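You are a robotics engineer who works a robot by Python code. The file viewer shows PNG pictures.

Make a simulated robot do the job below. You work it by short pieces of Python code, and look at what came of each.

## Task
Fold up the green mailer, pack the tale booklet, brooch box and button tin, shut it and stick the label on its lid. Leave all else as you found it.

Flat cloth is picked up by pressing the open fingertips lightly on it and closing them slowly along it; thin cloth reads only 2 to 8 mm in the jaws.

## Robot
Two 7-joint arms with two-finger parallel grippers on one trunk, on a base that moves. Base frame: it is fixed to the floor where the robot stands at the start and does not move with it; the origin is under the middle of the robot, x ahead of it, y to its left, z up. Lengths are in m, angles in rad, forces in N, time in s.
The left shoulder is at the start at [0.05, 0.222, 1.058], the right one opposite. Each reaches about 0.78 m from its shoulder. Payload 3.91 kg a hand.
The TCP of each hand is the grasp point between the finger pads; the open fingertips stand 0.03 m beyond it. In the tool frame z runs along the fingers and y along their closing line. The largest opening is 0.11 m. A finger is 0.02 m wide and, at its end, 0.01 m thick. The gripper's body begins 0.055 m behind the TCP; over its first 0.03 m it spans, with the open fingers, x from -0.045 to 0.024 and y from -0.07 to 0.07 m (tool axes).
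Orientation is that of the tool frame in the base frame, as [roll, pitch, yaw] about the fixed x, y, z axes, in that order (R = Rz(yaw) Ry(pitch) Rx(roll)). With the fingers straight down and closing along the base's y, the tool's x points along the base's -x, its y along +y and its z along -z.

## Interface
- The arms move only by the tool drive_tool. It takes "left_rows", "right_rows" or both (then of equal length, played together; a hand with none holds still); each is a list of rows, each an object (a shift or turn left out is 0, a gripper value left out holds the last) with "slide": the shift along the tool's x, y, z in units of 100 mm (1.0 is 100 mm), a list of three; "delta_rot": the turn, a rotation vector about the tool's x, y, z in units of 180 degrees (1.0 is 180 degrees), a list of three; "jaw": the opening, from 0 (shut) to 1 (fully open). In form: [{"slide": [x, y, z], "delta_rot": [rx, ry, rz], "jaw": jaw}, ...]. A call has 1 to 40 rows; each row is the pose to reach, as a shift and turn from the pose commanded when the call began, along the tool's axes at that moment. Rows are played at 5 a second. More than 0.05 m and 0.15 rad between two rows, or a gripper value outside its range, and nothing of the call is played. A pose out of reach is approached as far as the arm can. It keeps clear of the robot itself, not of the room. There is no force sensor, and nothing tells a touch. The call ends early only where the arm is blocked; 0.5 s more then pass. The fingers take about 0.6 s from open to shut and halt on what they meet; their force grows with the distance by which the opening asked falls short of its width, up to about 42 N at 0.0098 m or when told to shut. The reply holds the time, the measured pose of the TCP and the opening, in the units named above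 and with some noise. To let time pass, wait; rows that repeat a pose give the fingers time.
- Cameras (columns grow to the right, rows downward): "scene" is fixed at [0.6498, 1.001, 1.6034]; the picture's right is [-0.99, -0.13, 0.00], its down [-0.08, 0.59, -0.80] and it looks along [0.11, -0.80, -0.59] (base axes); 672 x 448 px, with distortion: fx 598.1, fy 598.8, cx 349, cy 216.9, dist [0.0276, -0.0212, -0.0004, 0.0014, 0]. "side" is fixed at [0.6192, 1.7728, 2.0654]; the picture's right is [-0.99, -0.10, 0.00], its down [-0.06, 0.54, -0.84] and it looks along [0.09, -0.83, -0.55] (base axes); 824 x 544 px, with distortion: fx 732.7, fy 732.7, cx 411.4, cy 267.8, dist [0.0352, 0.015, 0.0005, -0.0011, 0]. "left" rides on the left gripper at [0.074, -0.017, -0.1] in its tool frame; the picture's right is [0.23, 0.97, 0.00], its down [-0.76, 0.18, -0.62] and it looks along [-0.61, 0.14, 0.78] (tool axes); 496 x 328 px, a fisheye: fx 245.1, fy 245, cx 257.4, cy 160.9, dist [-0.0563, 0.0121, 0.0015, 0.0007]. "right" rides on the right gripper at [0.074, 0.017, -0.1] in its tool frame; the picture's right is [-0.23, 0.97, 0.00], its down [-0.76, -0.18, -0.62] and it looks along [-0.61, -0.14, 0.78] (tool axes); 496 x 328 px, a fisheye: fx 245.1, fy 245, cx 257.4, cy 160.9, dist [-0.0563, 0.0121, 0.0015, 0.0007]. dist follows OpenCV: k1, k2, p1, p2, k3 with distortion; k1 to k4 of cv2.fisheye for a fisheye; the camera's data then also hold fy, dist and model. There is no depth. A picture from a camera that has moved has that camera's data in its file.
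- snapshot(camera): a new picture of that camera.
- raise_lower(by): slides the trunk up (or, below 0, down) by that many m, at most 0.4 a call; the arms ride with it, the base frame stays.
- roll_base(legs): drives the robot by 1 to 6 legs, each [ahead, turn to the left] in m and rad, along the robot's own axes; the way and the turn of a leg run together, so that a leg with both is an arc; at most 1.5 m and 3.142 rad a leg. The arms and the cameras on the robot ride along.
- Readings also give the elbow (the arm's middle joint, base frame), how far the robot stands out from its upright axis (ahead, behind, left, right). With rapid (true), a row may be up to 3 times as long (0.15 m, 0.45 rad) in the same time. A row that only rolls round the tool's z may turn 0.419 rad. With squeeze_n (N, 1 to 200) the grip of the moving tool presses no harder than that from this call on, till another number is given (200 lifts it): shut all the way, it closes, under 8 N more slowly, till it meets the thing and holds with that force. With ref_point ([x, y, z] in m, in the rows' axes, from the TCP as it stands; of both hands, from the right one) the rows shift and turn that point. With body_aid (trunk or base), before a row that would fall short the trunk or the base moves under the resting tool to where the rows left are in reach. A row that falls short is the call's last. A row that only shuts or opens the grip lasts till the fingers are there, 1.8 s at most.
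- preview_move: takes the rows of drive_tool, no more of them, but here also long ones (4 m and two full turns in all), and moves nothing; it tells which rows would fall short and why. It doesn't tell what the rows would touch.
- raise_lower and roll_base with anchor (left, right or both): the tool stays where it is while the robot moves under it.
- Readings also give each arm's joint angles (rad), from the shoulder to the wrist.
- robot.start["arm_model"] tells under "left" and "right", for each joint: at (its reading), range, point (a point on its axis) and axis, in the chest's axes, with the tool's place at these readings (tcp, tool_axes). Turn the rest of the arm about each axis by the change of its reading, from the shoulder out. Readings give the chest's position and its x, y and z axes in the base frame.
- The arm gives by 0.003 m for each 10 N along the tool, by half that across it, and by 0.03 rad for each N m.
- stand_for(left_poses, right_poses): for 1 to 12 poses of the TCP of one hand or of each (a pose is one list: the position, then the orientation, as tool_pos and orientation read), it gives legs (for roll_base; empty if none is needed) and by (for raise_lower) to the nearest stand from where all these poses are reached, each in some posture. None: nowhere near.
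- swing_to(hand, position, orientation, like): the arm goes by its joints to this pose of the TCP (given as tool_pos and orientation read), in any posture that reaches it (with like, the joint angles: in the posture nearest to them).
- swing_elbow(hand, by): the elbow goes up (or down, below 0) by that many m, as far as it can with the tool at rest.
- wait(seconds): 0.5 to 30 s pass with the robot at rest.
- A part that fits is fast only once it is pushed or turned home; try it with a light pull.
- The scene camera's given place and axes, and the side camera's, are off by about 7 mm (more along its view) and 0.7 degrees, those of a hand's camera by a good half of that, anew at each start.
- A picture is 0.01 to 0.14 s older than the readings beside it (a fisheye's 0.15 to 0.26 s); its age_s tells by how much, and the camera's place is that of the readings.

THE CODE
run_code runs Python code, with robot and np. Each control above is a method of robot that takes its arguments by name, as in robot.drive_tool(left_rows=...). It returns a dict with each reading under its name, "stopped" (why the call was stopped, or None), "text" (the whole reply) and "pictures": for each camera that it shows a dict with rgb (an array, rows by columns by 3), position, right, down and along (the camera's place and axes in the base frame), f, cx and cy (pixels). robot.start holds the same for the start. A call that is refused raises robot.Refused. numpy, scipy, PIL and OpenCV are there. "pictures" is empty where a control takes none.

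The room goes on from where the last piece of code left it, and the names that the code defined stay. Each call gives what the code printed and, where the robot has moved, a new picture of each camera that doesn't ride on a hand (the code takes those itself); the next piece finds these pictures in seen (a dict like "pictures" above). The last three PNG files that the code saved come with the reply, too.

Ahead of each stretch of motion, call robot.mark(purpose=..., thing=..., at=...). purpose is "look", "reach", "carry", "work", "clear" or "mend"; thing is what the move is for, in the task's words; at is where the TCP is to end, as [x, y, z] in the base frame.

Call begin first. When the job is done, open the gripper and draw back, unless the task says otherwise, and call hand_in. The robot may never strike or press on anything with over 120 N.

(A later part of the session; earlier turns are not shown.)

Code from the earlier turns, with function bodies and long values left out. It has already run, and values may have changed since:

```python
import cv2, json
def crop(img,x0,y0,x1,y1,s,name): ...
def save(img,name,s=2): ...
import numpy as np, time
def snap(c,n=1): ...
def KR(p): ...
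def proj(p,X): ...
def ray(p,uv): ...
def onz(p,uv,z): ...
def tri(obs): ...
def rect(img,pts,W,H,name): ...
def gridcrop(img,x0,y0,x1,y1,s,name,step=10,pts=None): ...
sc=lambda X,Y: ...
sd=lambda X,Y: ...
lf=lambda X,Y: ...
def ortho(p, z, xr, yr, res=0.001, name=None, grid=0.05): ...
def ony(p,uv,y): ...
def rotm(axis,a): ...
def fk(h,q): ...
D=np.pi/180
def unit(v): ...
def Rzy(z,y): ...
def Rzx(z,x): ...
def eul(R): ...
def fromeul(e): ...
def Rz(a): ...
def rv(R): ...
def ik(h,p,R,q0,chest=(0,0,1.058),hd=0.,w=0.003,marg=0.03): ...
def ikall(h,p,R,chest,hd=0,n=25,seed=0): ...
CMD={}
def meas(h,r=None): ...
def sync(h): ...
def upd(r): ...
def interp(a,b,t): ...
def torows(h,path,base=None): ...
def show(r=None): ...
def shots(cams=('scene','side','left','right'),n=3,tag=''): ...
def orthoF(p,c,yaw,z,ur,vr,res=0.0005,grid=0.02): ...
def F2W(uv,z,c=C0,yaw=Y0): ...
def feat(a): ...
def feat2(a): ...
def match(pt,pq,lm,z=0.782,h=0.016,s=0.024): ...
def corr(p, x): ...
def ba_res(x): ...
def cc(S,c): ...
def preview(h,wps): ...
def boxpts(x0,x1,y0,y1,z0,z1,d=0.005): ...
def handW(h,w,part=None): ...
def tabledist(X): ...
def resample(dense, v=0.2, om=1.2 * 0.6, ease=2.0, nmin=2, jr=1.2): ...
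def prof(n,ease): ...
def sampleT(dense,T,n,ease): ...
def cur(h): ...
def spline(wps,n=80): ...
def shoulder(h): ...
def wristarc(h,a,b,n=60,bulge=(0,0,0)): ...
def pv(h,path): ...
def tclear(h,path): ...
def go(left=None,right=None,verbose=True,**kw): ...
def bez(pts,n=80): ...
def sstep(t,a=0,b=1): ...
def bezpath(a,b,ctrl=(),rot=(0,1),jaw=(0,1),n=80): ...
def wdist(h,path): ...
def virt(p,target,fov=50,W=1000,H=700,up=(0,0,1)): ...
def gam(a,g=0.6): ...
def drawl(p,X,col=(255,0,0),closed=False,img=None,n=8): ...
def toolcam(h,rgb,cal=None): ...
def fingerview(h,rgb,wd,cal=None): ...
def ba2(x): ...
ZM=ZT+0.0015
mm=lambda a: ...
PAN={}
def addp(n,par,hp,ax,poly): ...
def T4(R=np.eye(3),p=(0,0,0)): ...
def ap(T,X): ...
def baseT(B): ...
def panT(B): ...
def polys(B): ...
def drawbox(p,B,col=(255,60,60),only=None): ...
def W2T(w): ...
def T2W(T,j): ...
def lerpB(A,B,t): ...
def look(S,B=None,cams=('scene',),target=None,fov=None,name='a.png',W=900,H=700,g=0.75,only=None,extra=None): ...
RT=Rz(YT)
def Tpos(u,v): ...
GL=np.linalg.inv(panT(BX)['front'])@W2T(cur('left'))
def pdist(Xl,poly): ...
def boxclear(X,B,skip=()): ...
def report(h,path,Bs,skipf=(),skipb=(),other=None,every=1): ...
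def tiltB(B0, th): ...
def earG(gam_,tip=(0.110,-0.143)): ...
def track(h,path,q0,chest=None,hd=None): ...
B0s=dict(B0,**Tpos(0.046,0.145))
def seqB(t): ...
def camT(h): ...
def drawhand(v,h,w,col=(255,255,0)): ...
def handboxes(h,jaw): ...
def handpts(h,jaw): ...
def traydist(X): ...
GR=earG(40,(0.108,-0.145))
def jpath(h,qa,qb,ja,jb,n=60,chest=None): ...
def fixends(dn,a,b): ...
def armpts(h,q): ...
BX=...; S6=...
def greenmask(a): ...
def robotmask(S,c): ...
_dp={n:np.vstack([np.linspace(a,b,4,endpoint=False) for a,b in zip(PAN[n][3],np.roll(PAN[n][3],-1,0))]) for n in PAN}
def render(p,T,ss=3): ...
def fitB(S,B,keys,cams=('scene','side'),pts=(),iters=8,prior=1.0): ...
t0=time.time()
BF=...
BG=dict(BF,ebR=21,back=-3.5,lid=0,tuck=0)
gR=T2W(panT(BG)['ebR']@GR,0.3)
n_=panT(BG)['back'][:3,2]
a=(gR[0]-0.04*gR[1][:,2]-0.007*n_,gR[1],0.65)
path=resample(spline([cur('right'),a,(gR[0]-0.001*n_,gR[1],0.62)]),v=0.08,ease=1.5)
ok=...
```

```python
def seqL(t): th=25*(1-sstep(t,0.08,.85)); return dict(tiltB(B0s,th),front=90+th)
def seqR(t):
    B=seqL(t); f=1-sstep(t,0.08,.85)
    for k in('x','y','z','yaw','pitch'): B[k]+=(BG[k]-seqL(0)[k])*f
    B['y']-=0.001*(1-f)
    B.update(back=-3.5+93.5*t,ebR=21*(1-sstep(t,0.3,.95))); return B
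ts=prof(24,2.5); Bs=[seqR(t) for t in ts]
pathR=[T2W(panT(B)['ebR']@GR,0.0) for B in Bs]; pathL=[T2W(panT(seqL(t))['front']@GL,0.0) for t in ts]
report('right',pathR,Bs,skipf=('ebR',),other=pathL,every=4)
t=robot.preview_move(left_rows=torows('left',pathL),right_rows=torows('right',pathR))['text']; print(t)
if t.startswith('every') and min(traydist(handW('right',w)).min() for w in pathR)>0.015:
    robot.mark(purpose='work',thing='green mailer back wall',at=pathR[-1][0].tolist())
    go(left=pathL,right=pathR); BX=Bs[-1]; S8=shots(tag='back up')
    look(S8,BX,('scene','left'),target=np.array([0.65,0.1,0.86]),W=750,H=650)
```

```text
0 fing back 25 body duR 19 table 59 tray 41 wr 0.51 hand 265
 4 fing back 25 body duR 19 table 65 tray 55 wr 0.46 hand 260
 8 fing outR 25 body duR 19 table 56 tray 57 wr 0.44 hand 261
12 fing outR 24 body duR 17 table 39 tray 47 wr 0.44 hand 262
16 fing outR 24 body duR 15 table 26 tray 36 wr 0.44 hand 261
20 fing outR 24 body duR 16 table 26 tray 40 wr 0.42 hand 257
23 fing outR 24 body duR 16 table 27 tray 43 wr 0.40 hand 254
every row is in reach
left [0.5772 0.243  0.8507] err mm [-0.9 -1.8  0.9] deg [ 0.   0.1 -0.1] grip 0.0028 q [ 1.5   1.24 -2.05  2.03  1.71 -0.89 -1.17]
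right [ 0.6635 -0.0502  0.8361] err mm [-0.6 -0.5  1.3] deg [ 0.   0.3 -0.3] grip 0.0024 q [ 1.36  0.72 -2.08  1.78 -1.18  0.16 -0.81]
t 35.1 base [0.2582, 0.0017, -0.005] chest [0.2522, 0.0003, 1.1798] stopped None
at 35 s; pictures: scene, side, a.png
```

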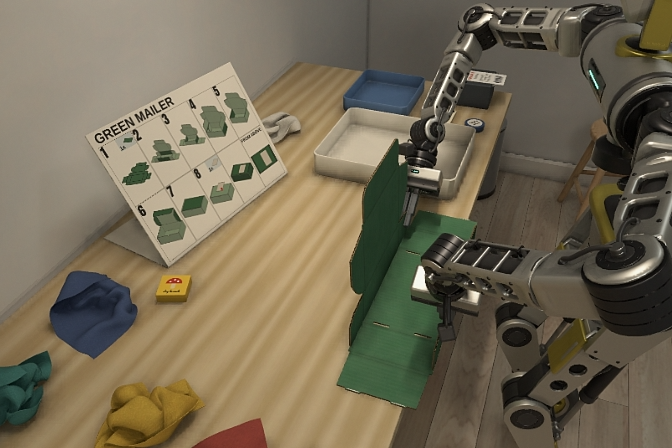

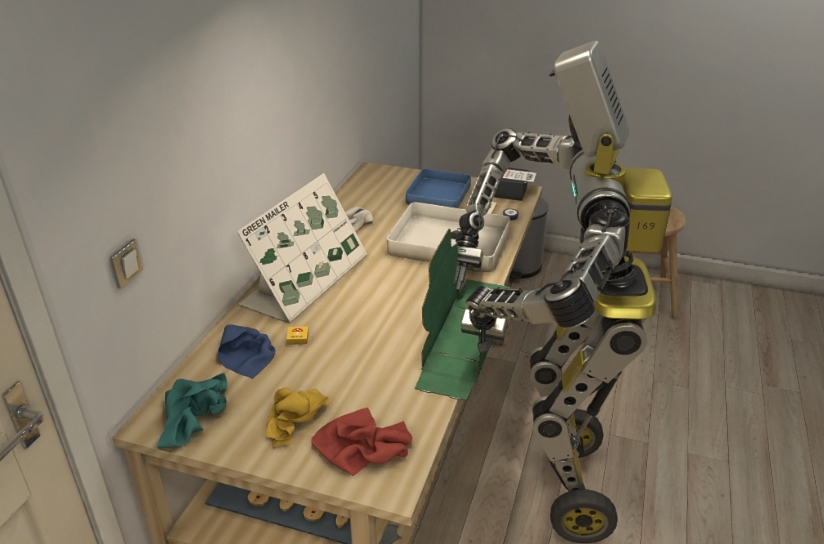

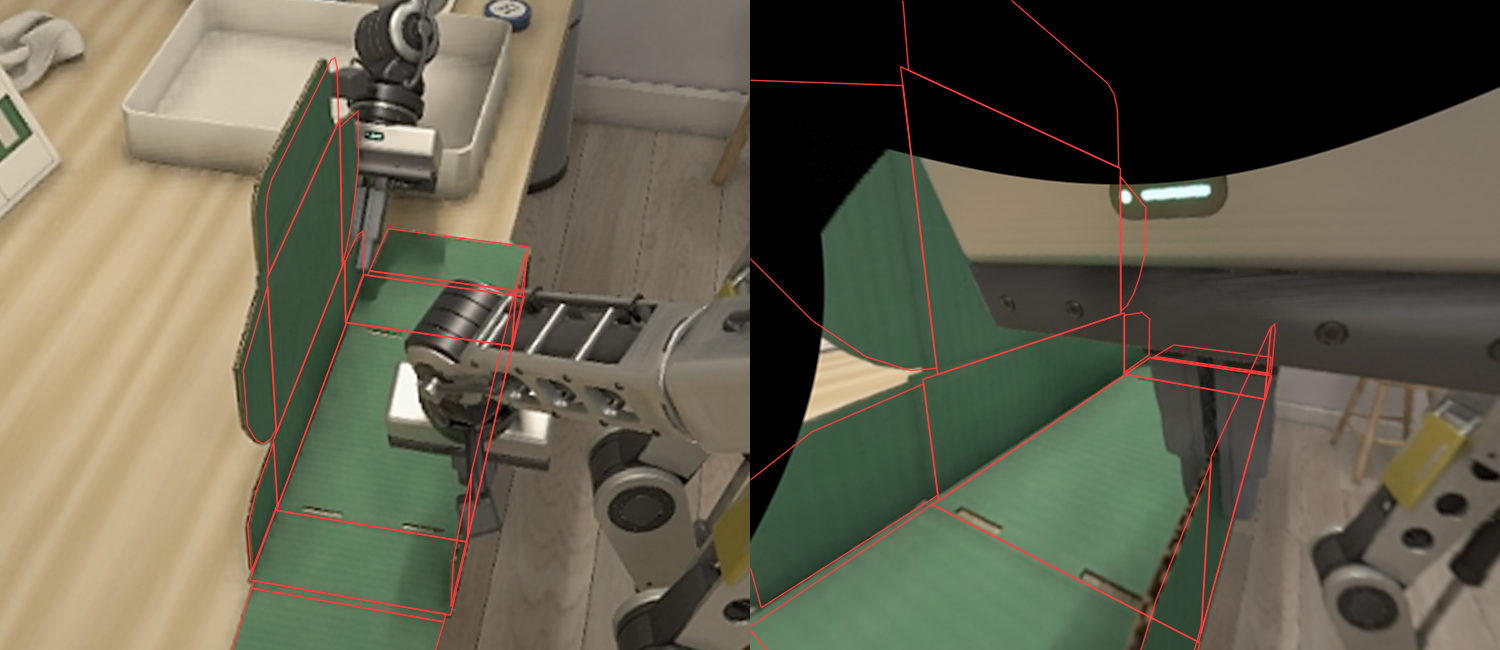

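```python
robot.mark(purpose='work',thing='green mailer front wall',at=CMD['left'][0].tolist())
go(left=[cur('left')[:2]+(0.55,)]*2); S9=shots(tag='front free')
BF=fitB(S9,BX,['x','y','yaw','back','lid','tuck','ebL','efL','efR','front'],('scene','side','left','right'))
look(S9,BF,('scene','left'),target=np.array([0.62,0.2,0.82]),W=750,H=650)
save(S9['right']['rgb'],'b.png',2)
```

```text
left [0.5768 0.2445 0.8493] err mm [-1.3 -0.3 -0.5] deg [ 0.1  0.3 -0.2] grip 0.0602 q [ 1.49  1.24 -2.05  2.02  1.72 -0.89 -1.18]
right [ 0.6635 -0.0499  0.836 ] err mm [-0.6 -0.2  1.2] deg [ 0.2  0.2 -0. ] grip 0.0024 q [ 1.36  0.72 -2.08  1.78 -1.18  0.17 -0.82]
t 36.0 base [0.2582, 0.0018, -0.005] chest [0.2525, 0.0004, 1.1797] stopped None
{'x': (0.626, 0.0001), 'y': (0.1317, 0.0001), 'yaw': (-13.3, 0.0), 'back': (81.1, 0.2), 'lid': (12.9, 0.3), 'tuck': (-8.6, 0.6), 'ebL': (6.3, 0.4), 'efL': (1.7, 0.5), 'efR': (5.0, 0.6), 'front': (69.0, 0.4)}
at 36 s; pictures: scene, side, a.png, b.png
```

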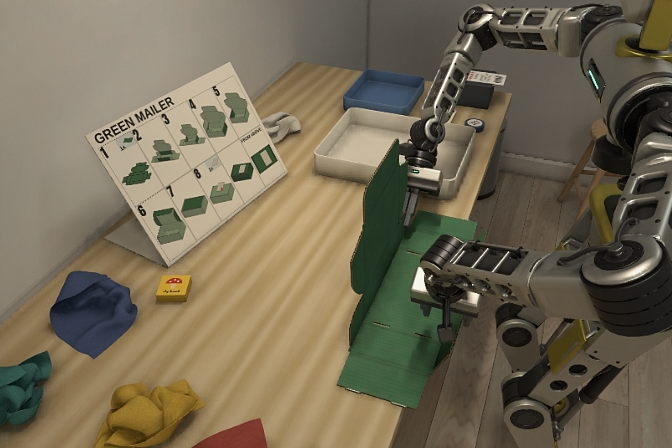

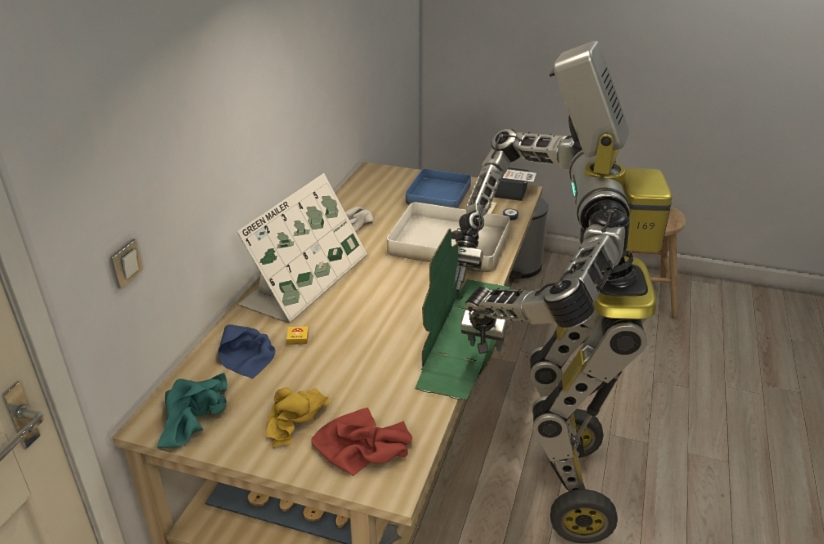

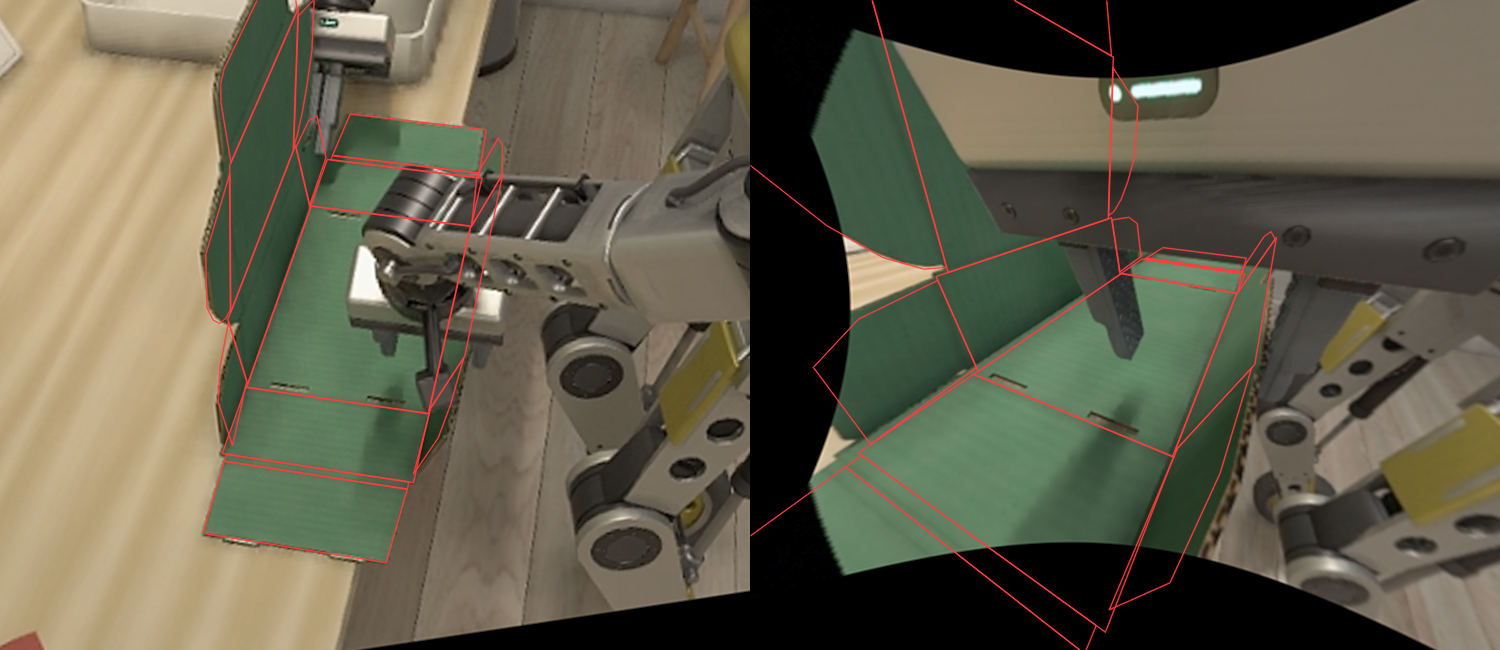

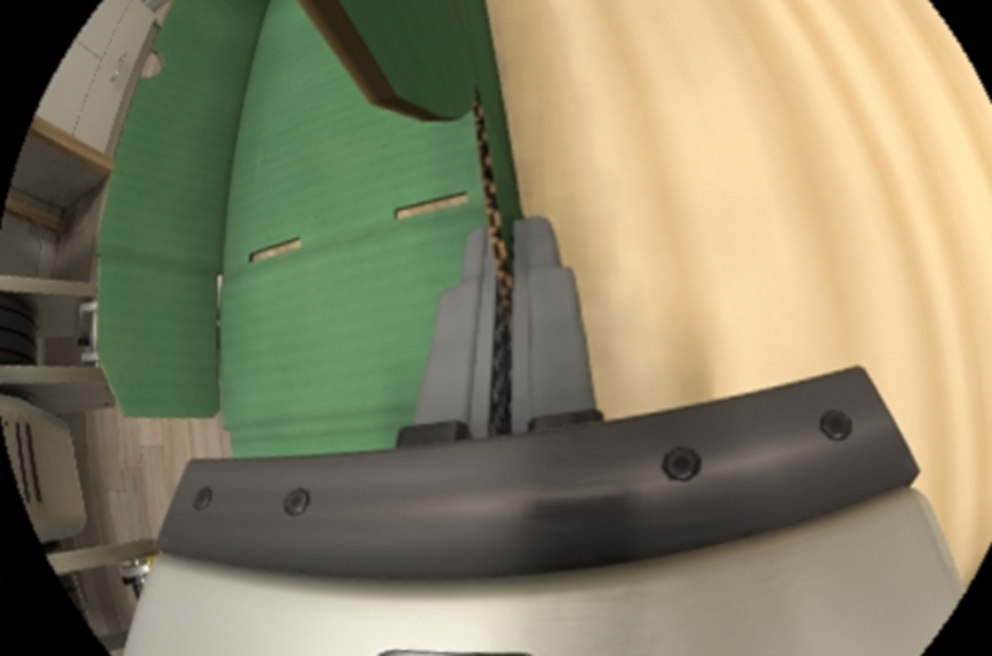

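```python
go(left=[cur('left')[:2]+(1.0,)]*2); S10=shots(tag='front free2')
BF=fitB(S10,dict(BX,front=60,back=87),['x','y','yaw','back','efL','efR','front'],('scene','side','left','right'))
look(S10,BF,('scene','left'),target=np.array([0.60,0.22,0.82]),W=750,H=650,extra=lambda v:drawhand(v,'left',cur('left')) if v['f']>800 else None)
save(S10['left']['rgb'],'b.png',2)
```

```text
left [0.5782 0.2428 0.8495] err mm [ 0.1 -2.  -0.3] deg [ 0.   0.2 -0.1] grip 0.11 q [ 1.49  1.24 -2.05  2.02  1.71 -0.89 -1.17]
right [ 0.6635 -0.0498  0.836 ] err mm [-0.6 -0.1  1.2] deg [ 0.2  0.2 -0. ] grip 0.0024 q [ 1.36  0.72 -2.07  1.78 -1.18  0.17 -0.82]
t 37.0 base [0.2582, 0.0018, -0.005] chest [0.2525, 0.0004, 1.1798] stopped None
{'x': (0.6277, 0.0001), 'y': (0.1321, 0.0001), 'yaw': (-12.8, 0.0), 'back': (89.4, 0.1), 'efL': (0.6, 0.2), 'efR': (3.6, 0.6), 'front': (68.0, 0.1)}
at 37 s; pictures: scene, side, a.png, b.png
```

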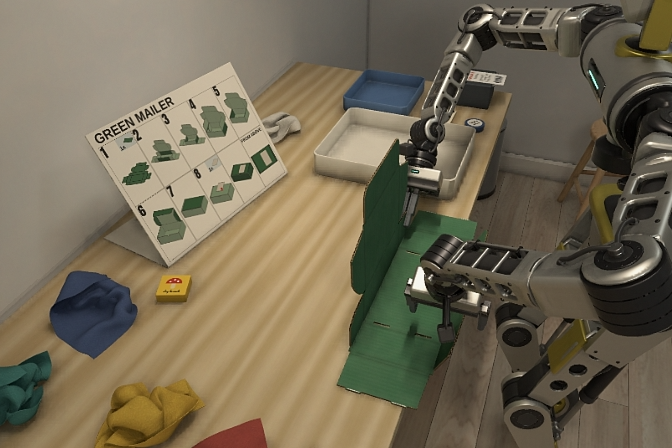

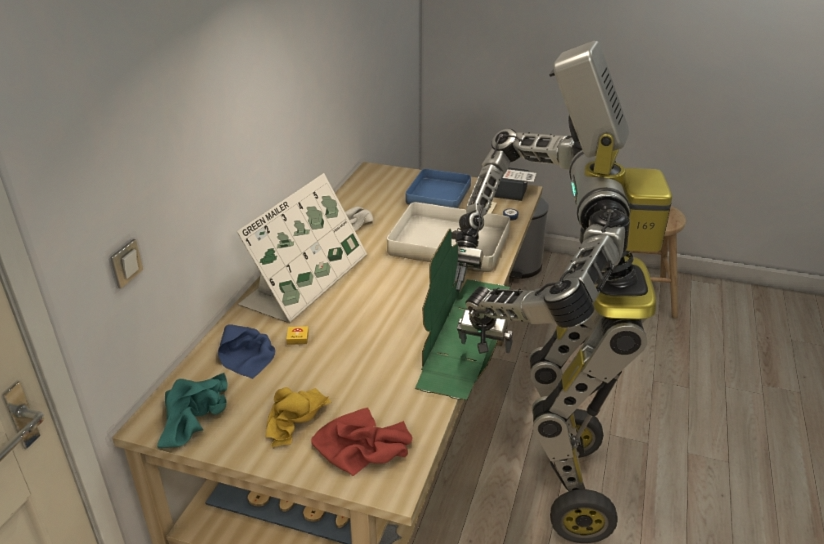

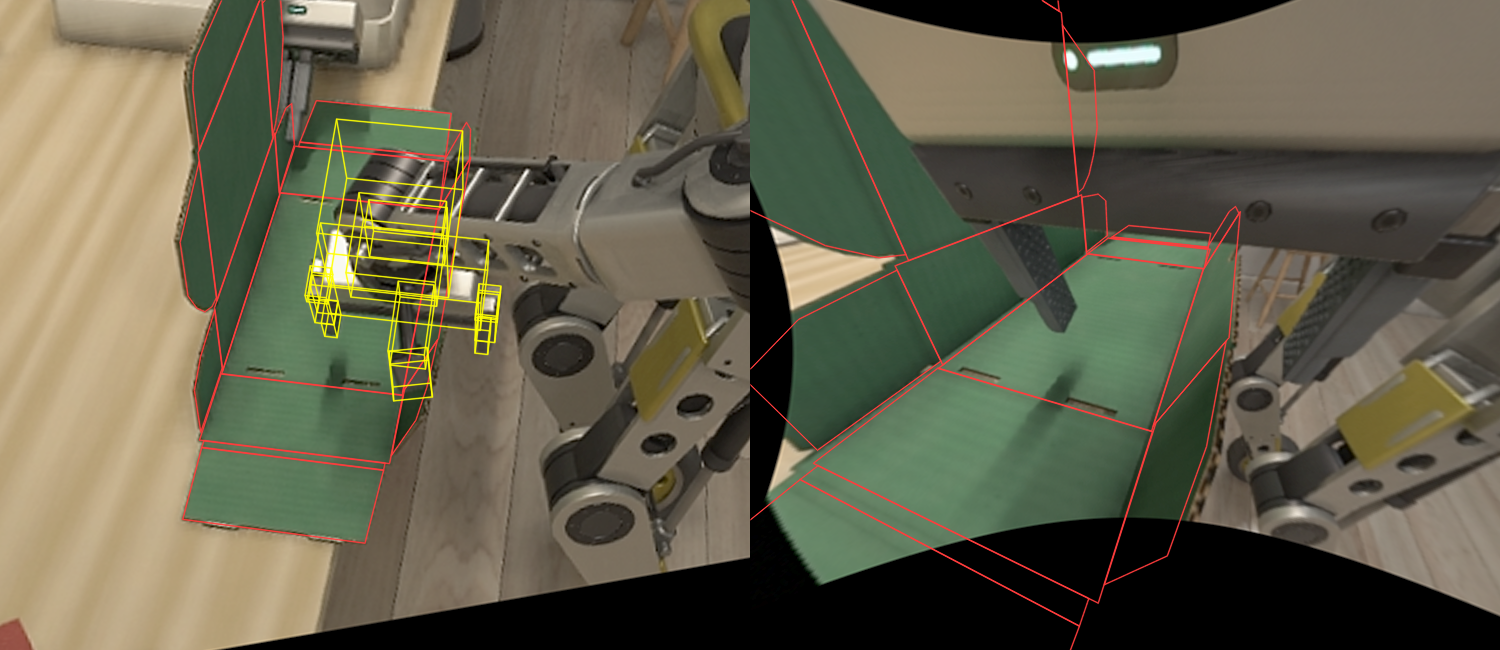

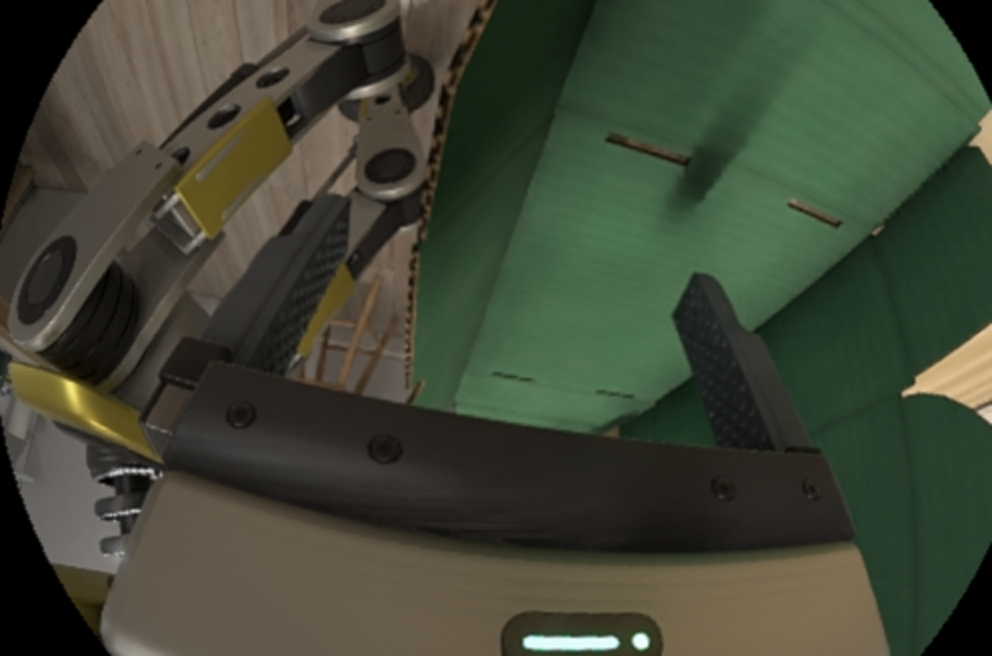

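```python
HO=0.0
def panT(B):
    T={'base':baseT(B)}; ho=np.array([0,0,B.get('ho',HO*1e3)*1e-3])
    for n,(par,hp,ax,poly) in PAN.items():
        if par: Q=rotm(ax,B.get(n,0)*D); T[n]=T[par]@T4(Q,hp+ho-Q@(hp+ho))
    return T
for S in(S10,S8):
    BF=fitB(S,dict(BX,front=68 if S is S10 else 90,back=89,ho=1.),['x','y','z','yaw','back','lid','tuck','efL','efR','front','ho','duR','duL'],('scene','side','left','right'))
for e in(-10,-20,-30):
    Bs=[dict(BX,back=b,ebR=e,front=68) for b in(125,135,145,152)]
    print(e); report('right',[T2W(panT(B)['ebR']@GR,0.03) for B in Bs],Bs,skipf=('ebR',))
```

```text
{'x': (0.6294, 0.0001), 'y': (0.1345, 0.0002), 'z': (0.7869, 0.0003), 'yaw': (-12.1, 0.1), 'back': (89.2, 0.3), 'lid': (-0.4, 0.4), 'tuck': (1.0, 0.6), 'efL': (0.8, 0.2), 'efR': (-4.1, 0.9), 'front': (66.3, 0.3), 'ho': (-2.6, 0.2), 'duR': (0.0, 14.0), 'duL': (0.6, 0.5)}
{'x': (0.6298, 0.0001), 'y': (0.134, 0.0002), 'z': (0.7854, 0.0002), 'yaw': (-12.2, 0.1), 'back': (90.2, 0.3), 'lid': (-1.5, 0.4), 'tuck': (1.4, 0.6), 'efL': (0.2, 14.0), 'efR': (-1.2, 0.4), 'front': (94.4, 0.3), 'ho': (-0.8, 0.1), 'duR': (0.0, 14.0), 'duL': (0.8, 0.5)}
-10
 0 fing outR 17 body duR 21 table 20 tray 31 wr 0.35
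 1 fing outR 13 body inR 20 table 16 tray 17 wr 0.35
 2 fing outR 9 body inR 6 table 9 tray 9 wr 0.35
 3 fing outR 6 body inR 0 table 0 tray 11 wr 0.35
-20
 0 fing outR 21 body duR 29 table 24 tray 43 wr 0.36
 1 fing outR 18 body duR 29 table 21 tray 39 wr 0.35
 2 fing outR 15 body inR 24 table 18 tray 29 wr 0.34
 3 fing outR 12 body inR 16 table 15 tray 19 wr 0.34
-30
 0 fing back 25 body duR 39 table 28 tray 54 wr 0.38
 1 fing outR 23 body duR 39 table 26 tray 49 wr 0.36
 2 fing outR 21 body duR 39 table 24 tray 43 wr 0.34
 3 fing outR 19 body inR 36 table 22 tray 41 wr 0.33
at 37 s; pictures: none, as the robot has not moved
```

```python
ex,ey,ez=RT.T
l0=cur('left'); l1=(l0[0]+0.115*ey-0.03*ex+0.01*ez,l0[1],1.0)
pathL=resample(spline([l0,l1]),v=0.15,ease=1.5)
def sq(t): return dict(BX,back=90+56*t,ebR=-22*sstep(t,0,0.8),front=67)
Bs=[sq(0)]*3+[sq(t) for t in prof(12,2.5)]
pathR=[T2W(panT(B)['ebR']@GR,0.0) for B in Bs]
pl=pathL+[pathL[-1]]*(len(Bs)-len(pathL)); report('left',pl,Bs,every=2)
t=robot.preview_move(left_rows=torows('left',pl),right_rows=torows('right',pathR))['text']; print(t)
if t.startswith('every') and min(min(boxclear(handW('left',w),B).values()) for w,B in zip(pl,Bs))>0.008:
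    robot.mark(purpose='work',thing='green mailer back wall',at=pathR[-1][0].tolist())
    go(left=pl,right=pathR,squeeze_n=25); S11=shots(tag='back over')
    look(S11,Bs[-1],('scene','right'),target=np.array([0.62,0.1,0.84]),W=750,H=650)
```

```text
0 fing front 28 body efL 49 table 39 tray 403 wr 0.35
 2 fing outL 40 body efL 67 table 43 tray 452 wr 0.36
 4 fing efL 44 body efL 91 table 47 tray 502 wr 0.38
 6 fing efL 44 body duL 87 table 48 tray 510 wr 0.39
 8 fing efL 44 body duL 61 table 48 tray 510 wr 0.39
10 fing efL 44 body duL 43 table 48 tray 510 wr 0.39
12 fing duL 37 body duL 44 table 48 tray 510 wr 0.39
14 fing duL 33 body duL 53 table 48 tray 510 wr 0.39
every row is in reach
left [0.5736 0.3629 0.86  ] err mm [-0.4 -0.6  0.2] deg [ 0.   0.2 -0.1] grip 0.11 q [ 1.5   1.48 -2.    1.84  1.89 -1.08 -1.62]
right [ 0.6329 -0.0379  0.8296] err mm [-0.3  0.7  1.1] deg [ 0.8  0.7 -0.4] grip 0.0034 q [ 1.55  0.47 -2.51  2.05 -0.46 -0.74 -2.3 ]
t 40.5 base [0.2582, 0.0018, -0.005] chest [0.2525, -0.0003, 1.1781] stopped None
at 42 s; pictures: scene, side, a.png
```

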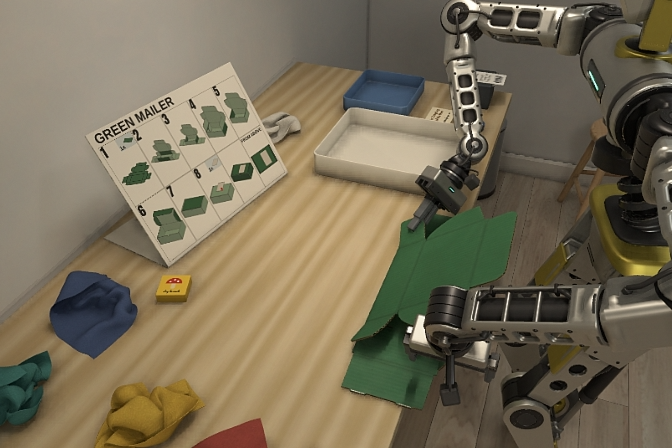

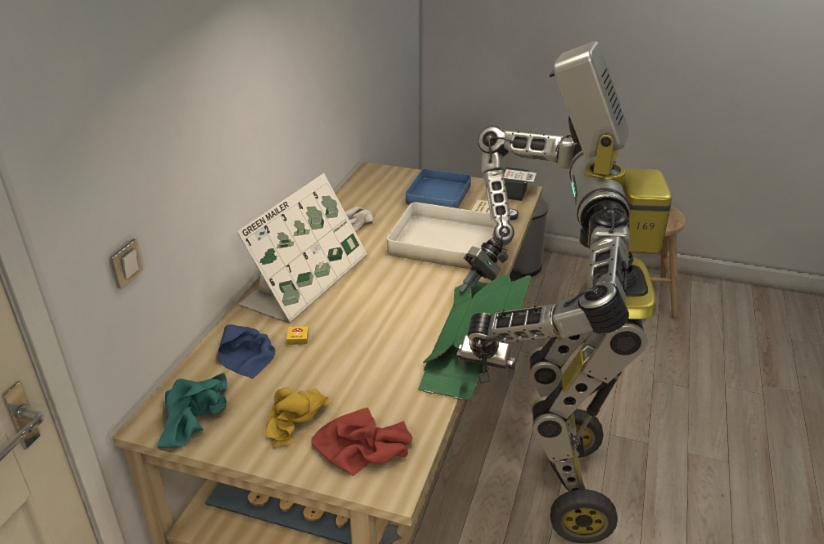

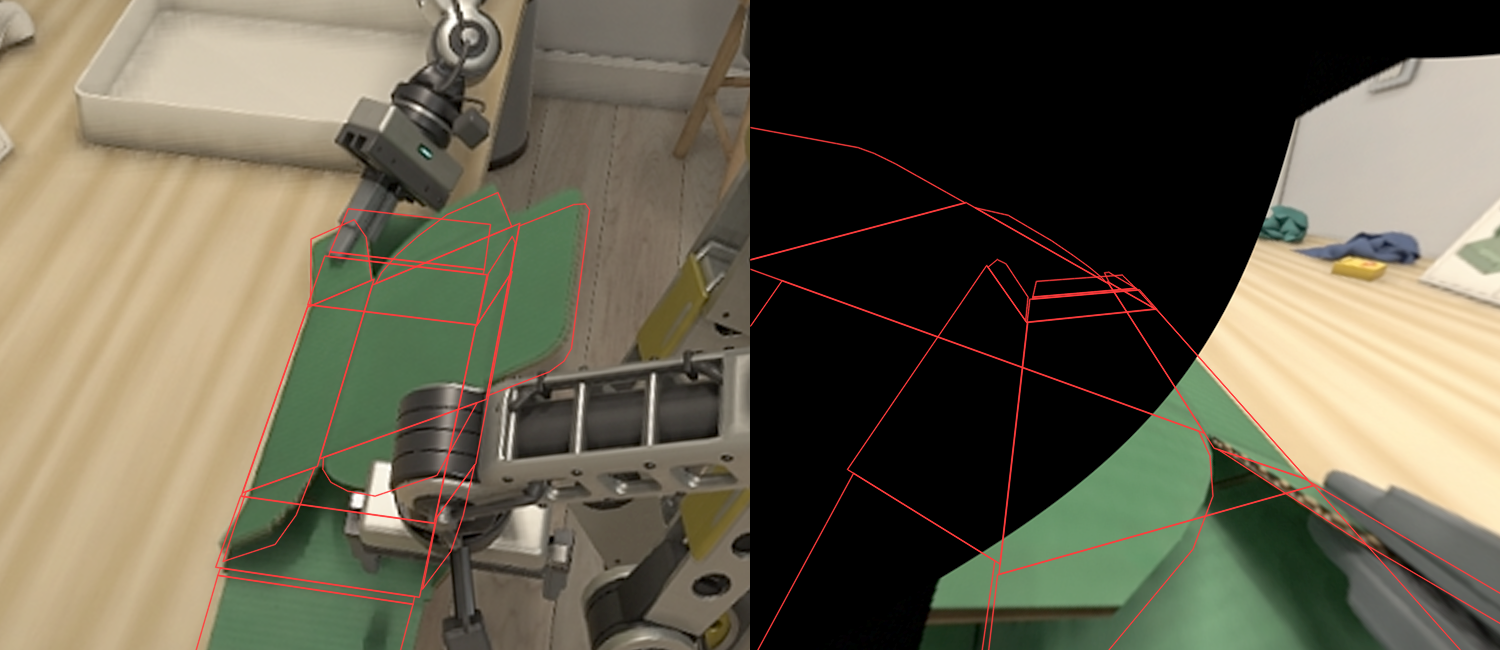

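```python
Bs=[sq(1-t) for t in prof(12,3)]
pathR=[T2W(panT(B)['ebR']@GR,0.0) for B in Bs]
robot.mark(purpose='work',thing='green mailer back wall',at=pathR[-1][0].tolist())
go(right=pathR); S12=shots(tag='back ret')
BF=fitB(S12,dict(BX,front=67,back=89),['x','y','yaw','back','lid','front','roll','ebL','efL','efR'],('scene','side','left','right'))
look(S12,BF,('scene','left'),target=np.array([0.62,0.17,0.84]),W=750,H=650)
```

```text
left [0.5737 0.363  0.8598] err mm [-0.3 -0.5  0. ] deg [ 0.1  0.3 -0.2] grip 0.11 q [ 1.5   1.48 -2.    1.83  1.89 -1.07 -1.62]
right [ 0.6634 -0.0501  0.8342] err mm [-0.7 -0.4 -0.6] deg [-0.3 -0.   0.2] grip 0.0021 q [ 1.51  0.64 -2.3   1.78  0.04  0.07 -1.93]
t 44.7 base [0.2582, 0.0018, -0.005] chest [0.252, 0.0006, 1.1806] stopped None
{'x': (0.6212, 0.0001), 'y': (0.1296, 0.0001), 'yaw': (-10.5, 0.0), 'back': (92.9, 0.1), 'lid': (-2.6, 0.2), 'front': (63.7, 0.3), 'roll': (1.4, 0.0), 'ebL': (-3.2, 0.2), 'efL': (2.6, 0.3), 'efR': (2.9, 0.5)}
at 45 s; pictures: scene, side, a.png
```

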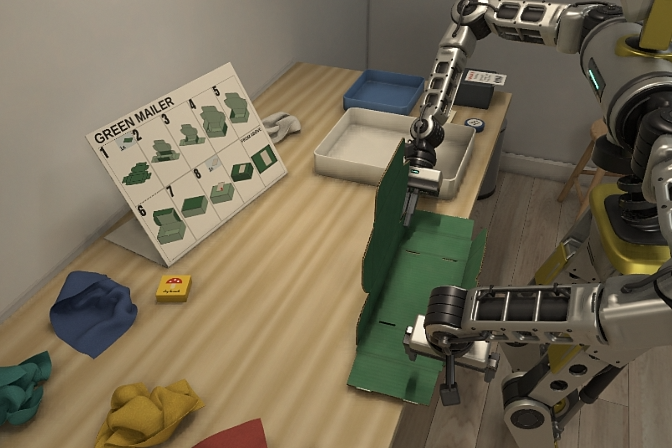

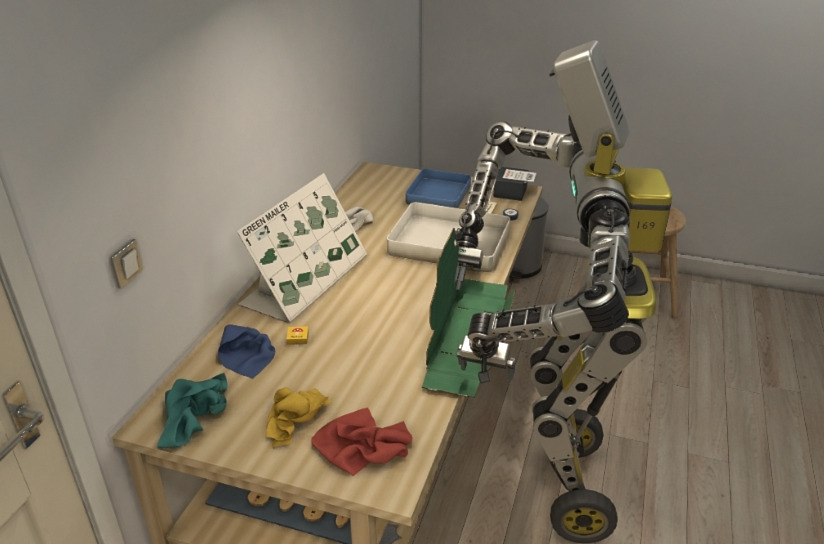

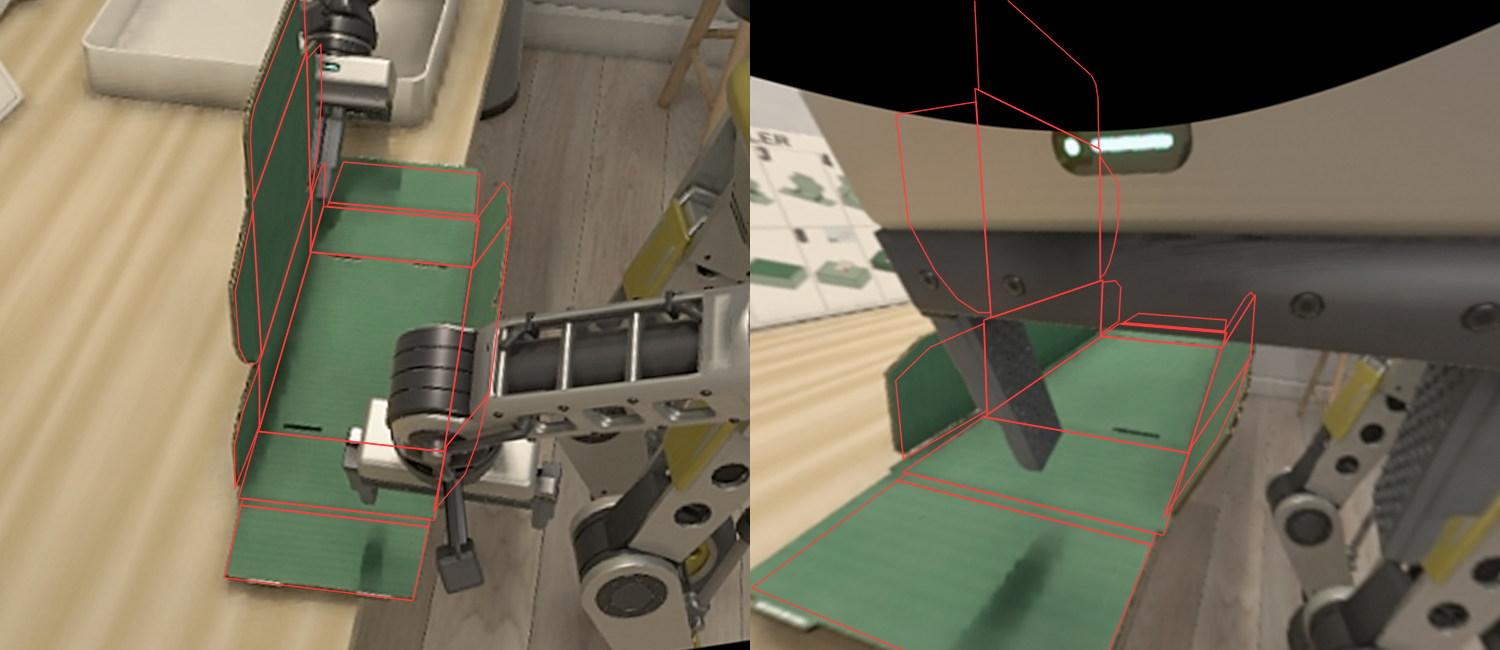

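```python
BF=fitB(S12,dict(BF,pitch=-2),['x','y','z','yaw','pitch','roll','back','front','outL','outR'],('scene','side','left','right'),iters=10)
look(S12,BF,('scene','left'),target=np.array([0.62,0.17,0.84]),W=750,H=650)
a=S12['right']['rgb']; p=cc(S12,'right'); p['rgb']=a.copy(); drawbox(p,BF); save(p['rgb'],'b.png',2)
```

```text
{'x': (0.622, 0.0001), 'y': (0.1328, 0.0002), 'z': (0.7877, 0.0001), 'yaw': (-9.8, 0.0), 'pitch': (-0.1, 0.1), 'roll': (1.5, 0.1), 'back': (93.2, 0.1), 'front': (63.4, 0.3), 'outL': (-0.2, 0.2), 'outR': (0.6, 0.2)}
at 45 s; pictures: a.png, b.png
```

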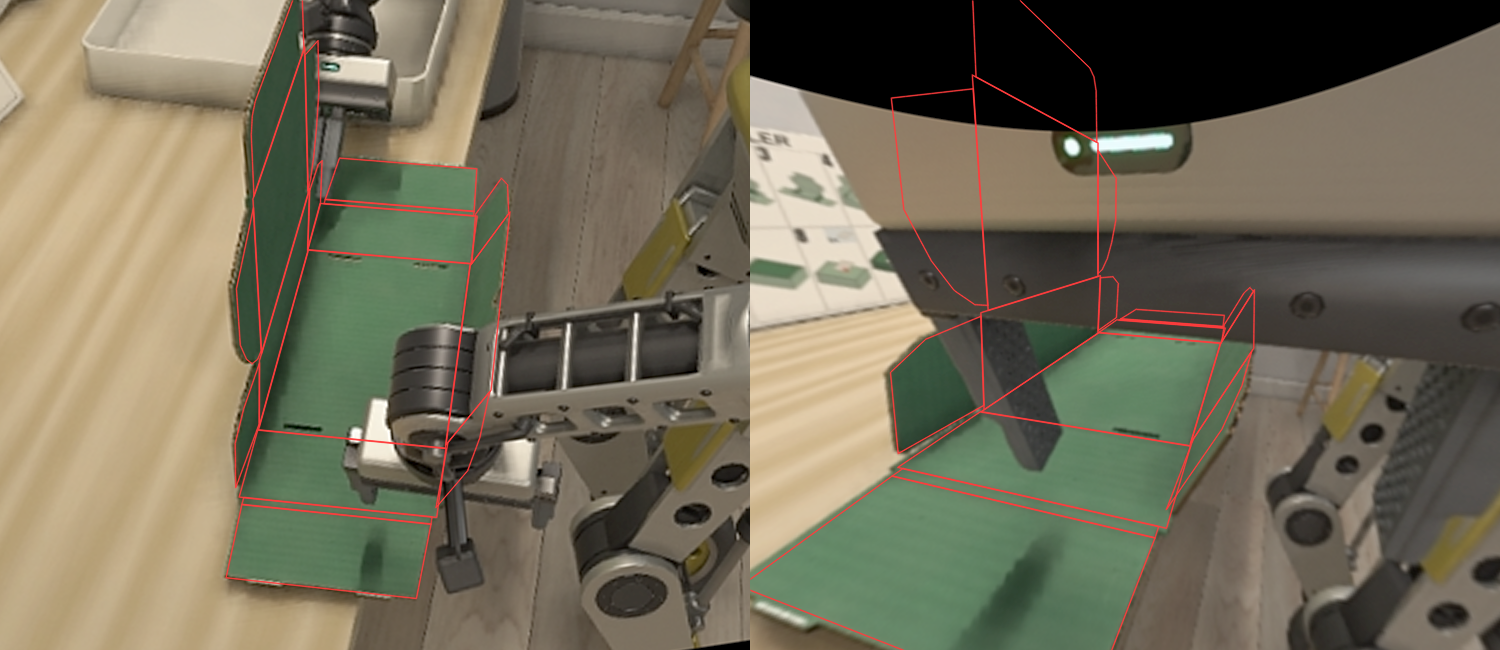

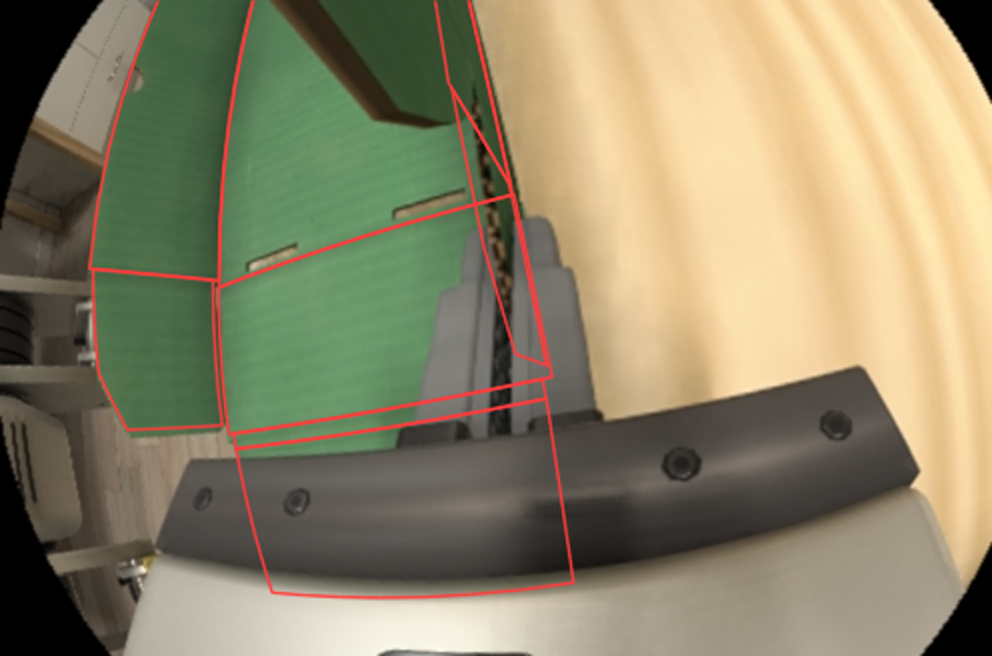

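```python
robot.mark(purpose='clear',thing='green mailer back wall',at=CMD['right'][0].tolist())
go(right=[cur('right')[:2]+(0.45,)]); S13=shots(tag='back free')
BF=fitB(S13,dict(BF,pitch=0,roll=0,z=0.783,outL=0,outR=0),['x','y','z','yaw','back','lid','front','ebR','ebL','duR'],('scene','side','left','right'),iters=10)
look(S13,BF,('scene','left'),target=np.array([0.62,0.17,0.84]),W=750,H=650)
a=S13['right']['rgb']; p=cc(S13,'right'); p['rgb']=a.copy(); drawbox(p,BF); save(p['rgb'],'b.png',2)
```

```text
left [0.5737 0.3629 0.8598] err mm [-0.3 -0.6  0. ] deg [ 0.1  0.3 -0.2] grip 0.11 q [ 1.5   1.48 -2.    1.83  1.89 -1.07 -1.62]
right [ 0.6631 -0.0502  0.8339] err mm [-1.  -0.5 -0.9] deg [0.2 0.1 0.2] grip 0.0492 q [ 1.5   0.64 -2.29  1.78  0.04  0.08 -1.93]
t 45.2 base [0.2582, 0.0018, -0.005] chest [0.252, 0.0005, 1.1806] stopped None
{'x': (0.6221, 0.0001), 'y': (0.1333, 0.0001), 'z': (0.784, 0.0001), 'yaw': (-10.5, 0.0), 'back': (67.5, 0.4), 'lid': (16.5, 0.5), 'front': (64.4, 0.2), 'ebR': (-1.3, 0.2), 'ebL': (2.9, 0.4), 'duR': (4.5, 8.0)}
at 45 s; pictures: scene, side, a.png, b.png
```

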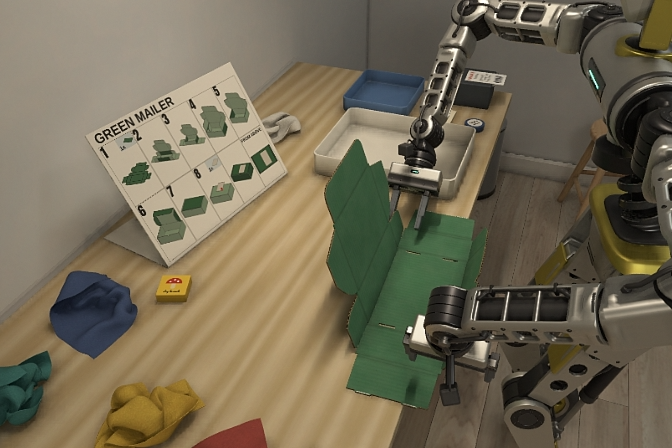

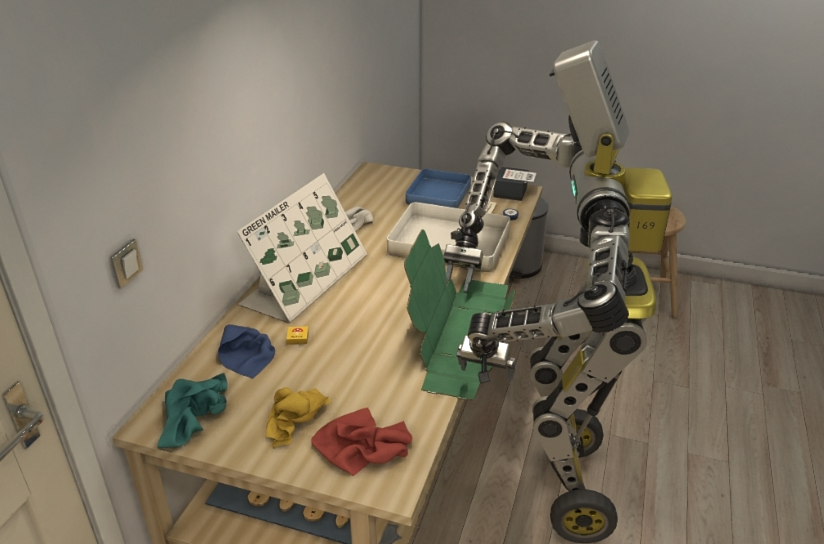

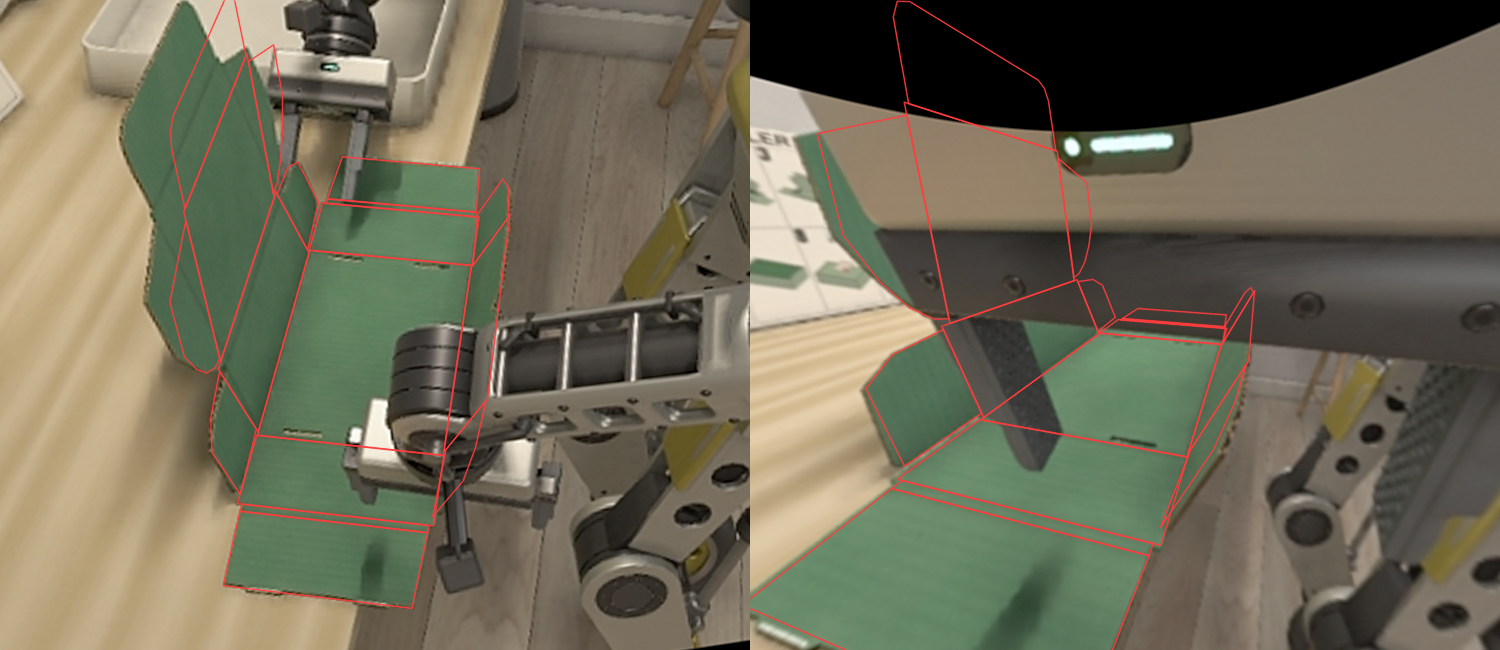

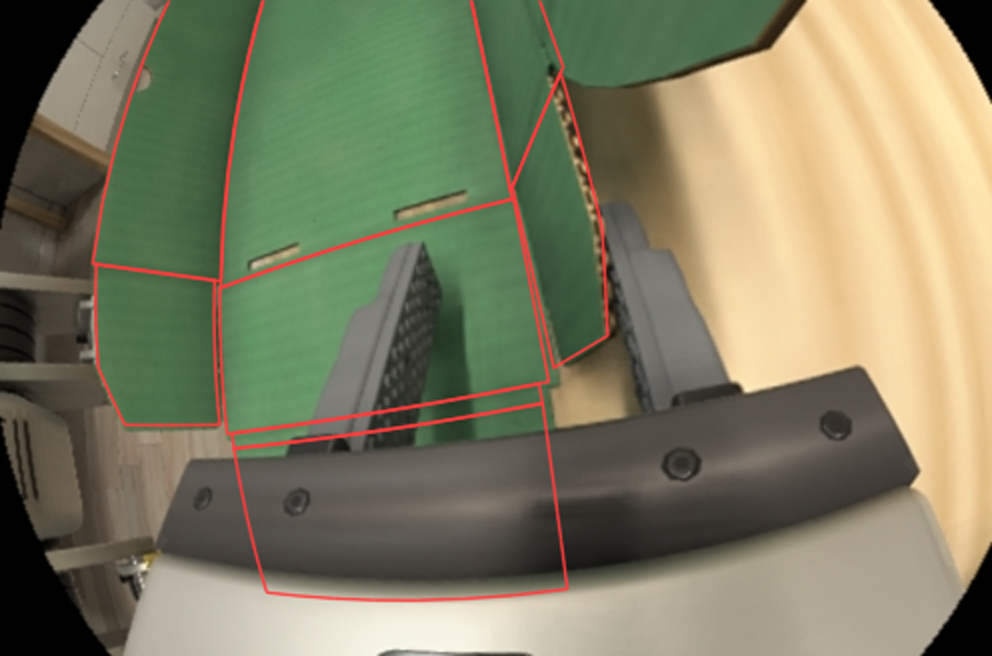

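```python
go(right=[cur('right')[:2]+(0.8,)]); time.sleep(1.0); S14=shots(tag='back free2')
BF=fitB(S14,dict(BF,back=62,lid=0,duR=0),['x','y','z','yaw','back','lid','tuck','front','ebR','ebL'],('scene','side','left','right'),iters=10)
look(S14,BF,('scene',),target=np.array([0.66,0.15,0.88]),W=750,H=650)
a=S14['right']['rgb']; p=cc(S14,'right'); p['rgb']=a.copy(); drawbox(p,BF); save(p['rgb'],'b.png',2)
```

```text
left [0.5737 0.3629 0.8598] err mm [-0.3 -0.6  0. ] deg [ 0.1  0.3 -0.2] grip 0.11 q [ 1.5   1.48 -2.    1.83  1.89 -1.07 -1.62]
right [ 0.6635 -0.05    0.8342] err mm [-0.6 -0.3 -0.6] deg [0.1 0.2 0.2] grip 0.0881 q [ 1.5   0.64 -2.29  1.78  0.03  0.08 -1.93]
t 46.0 base [0.2582, 0.0018, -0.005] chest [0.252, 0.0006, 1.1806] stopped None
{'x': (0.6229, 0.0001), 'y': (0.1322, 0.0001), 'z': (0.7832, 0.0001), 'yaw': (-10.4, 0.0), 'back': (72.1, 0.1), 'lid': (-2.2, 0.2), 'tuck': (4.6, 0.5), 'front': (63.6, 0.2), 'ebR': (-2.5, 0.1), 'ebL': (-1.0, 0.3)}
at 46 s; pictures: scene, side, a.png, b.png
```

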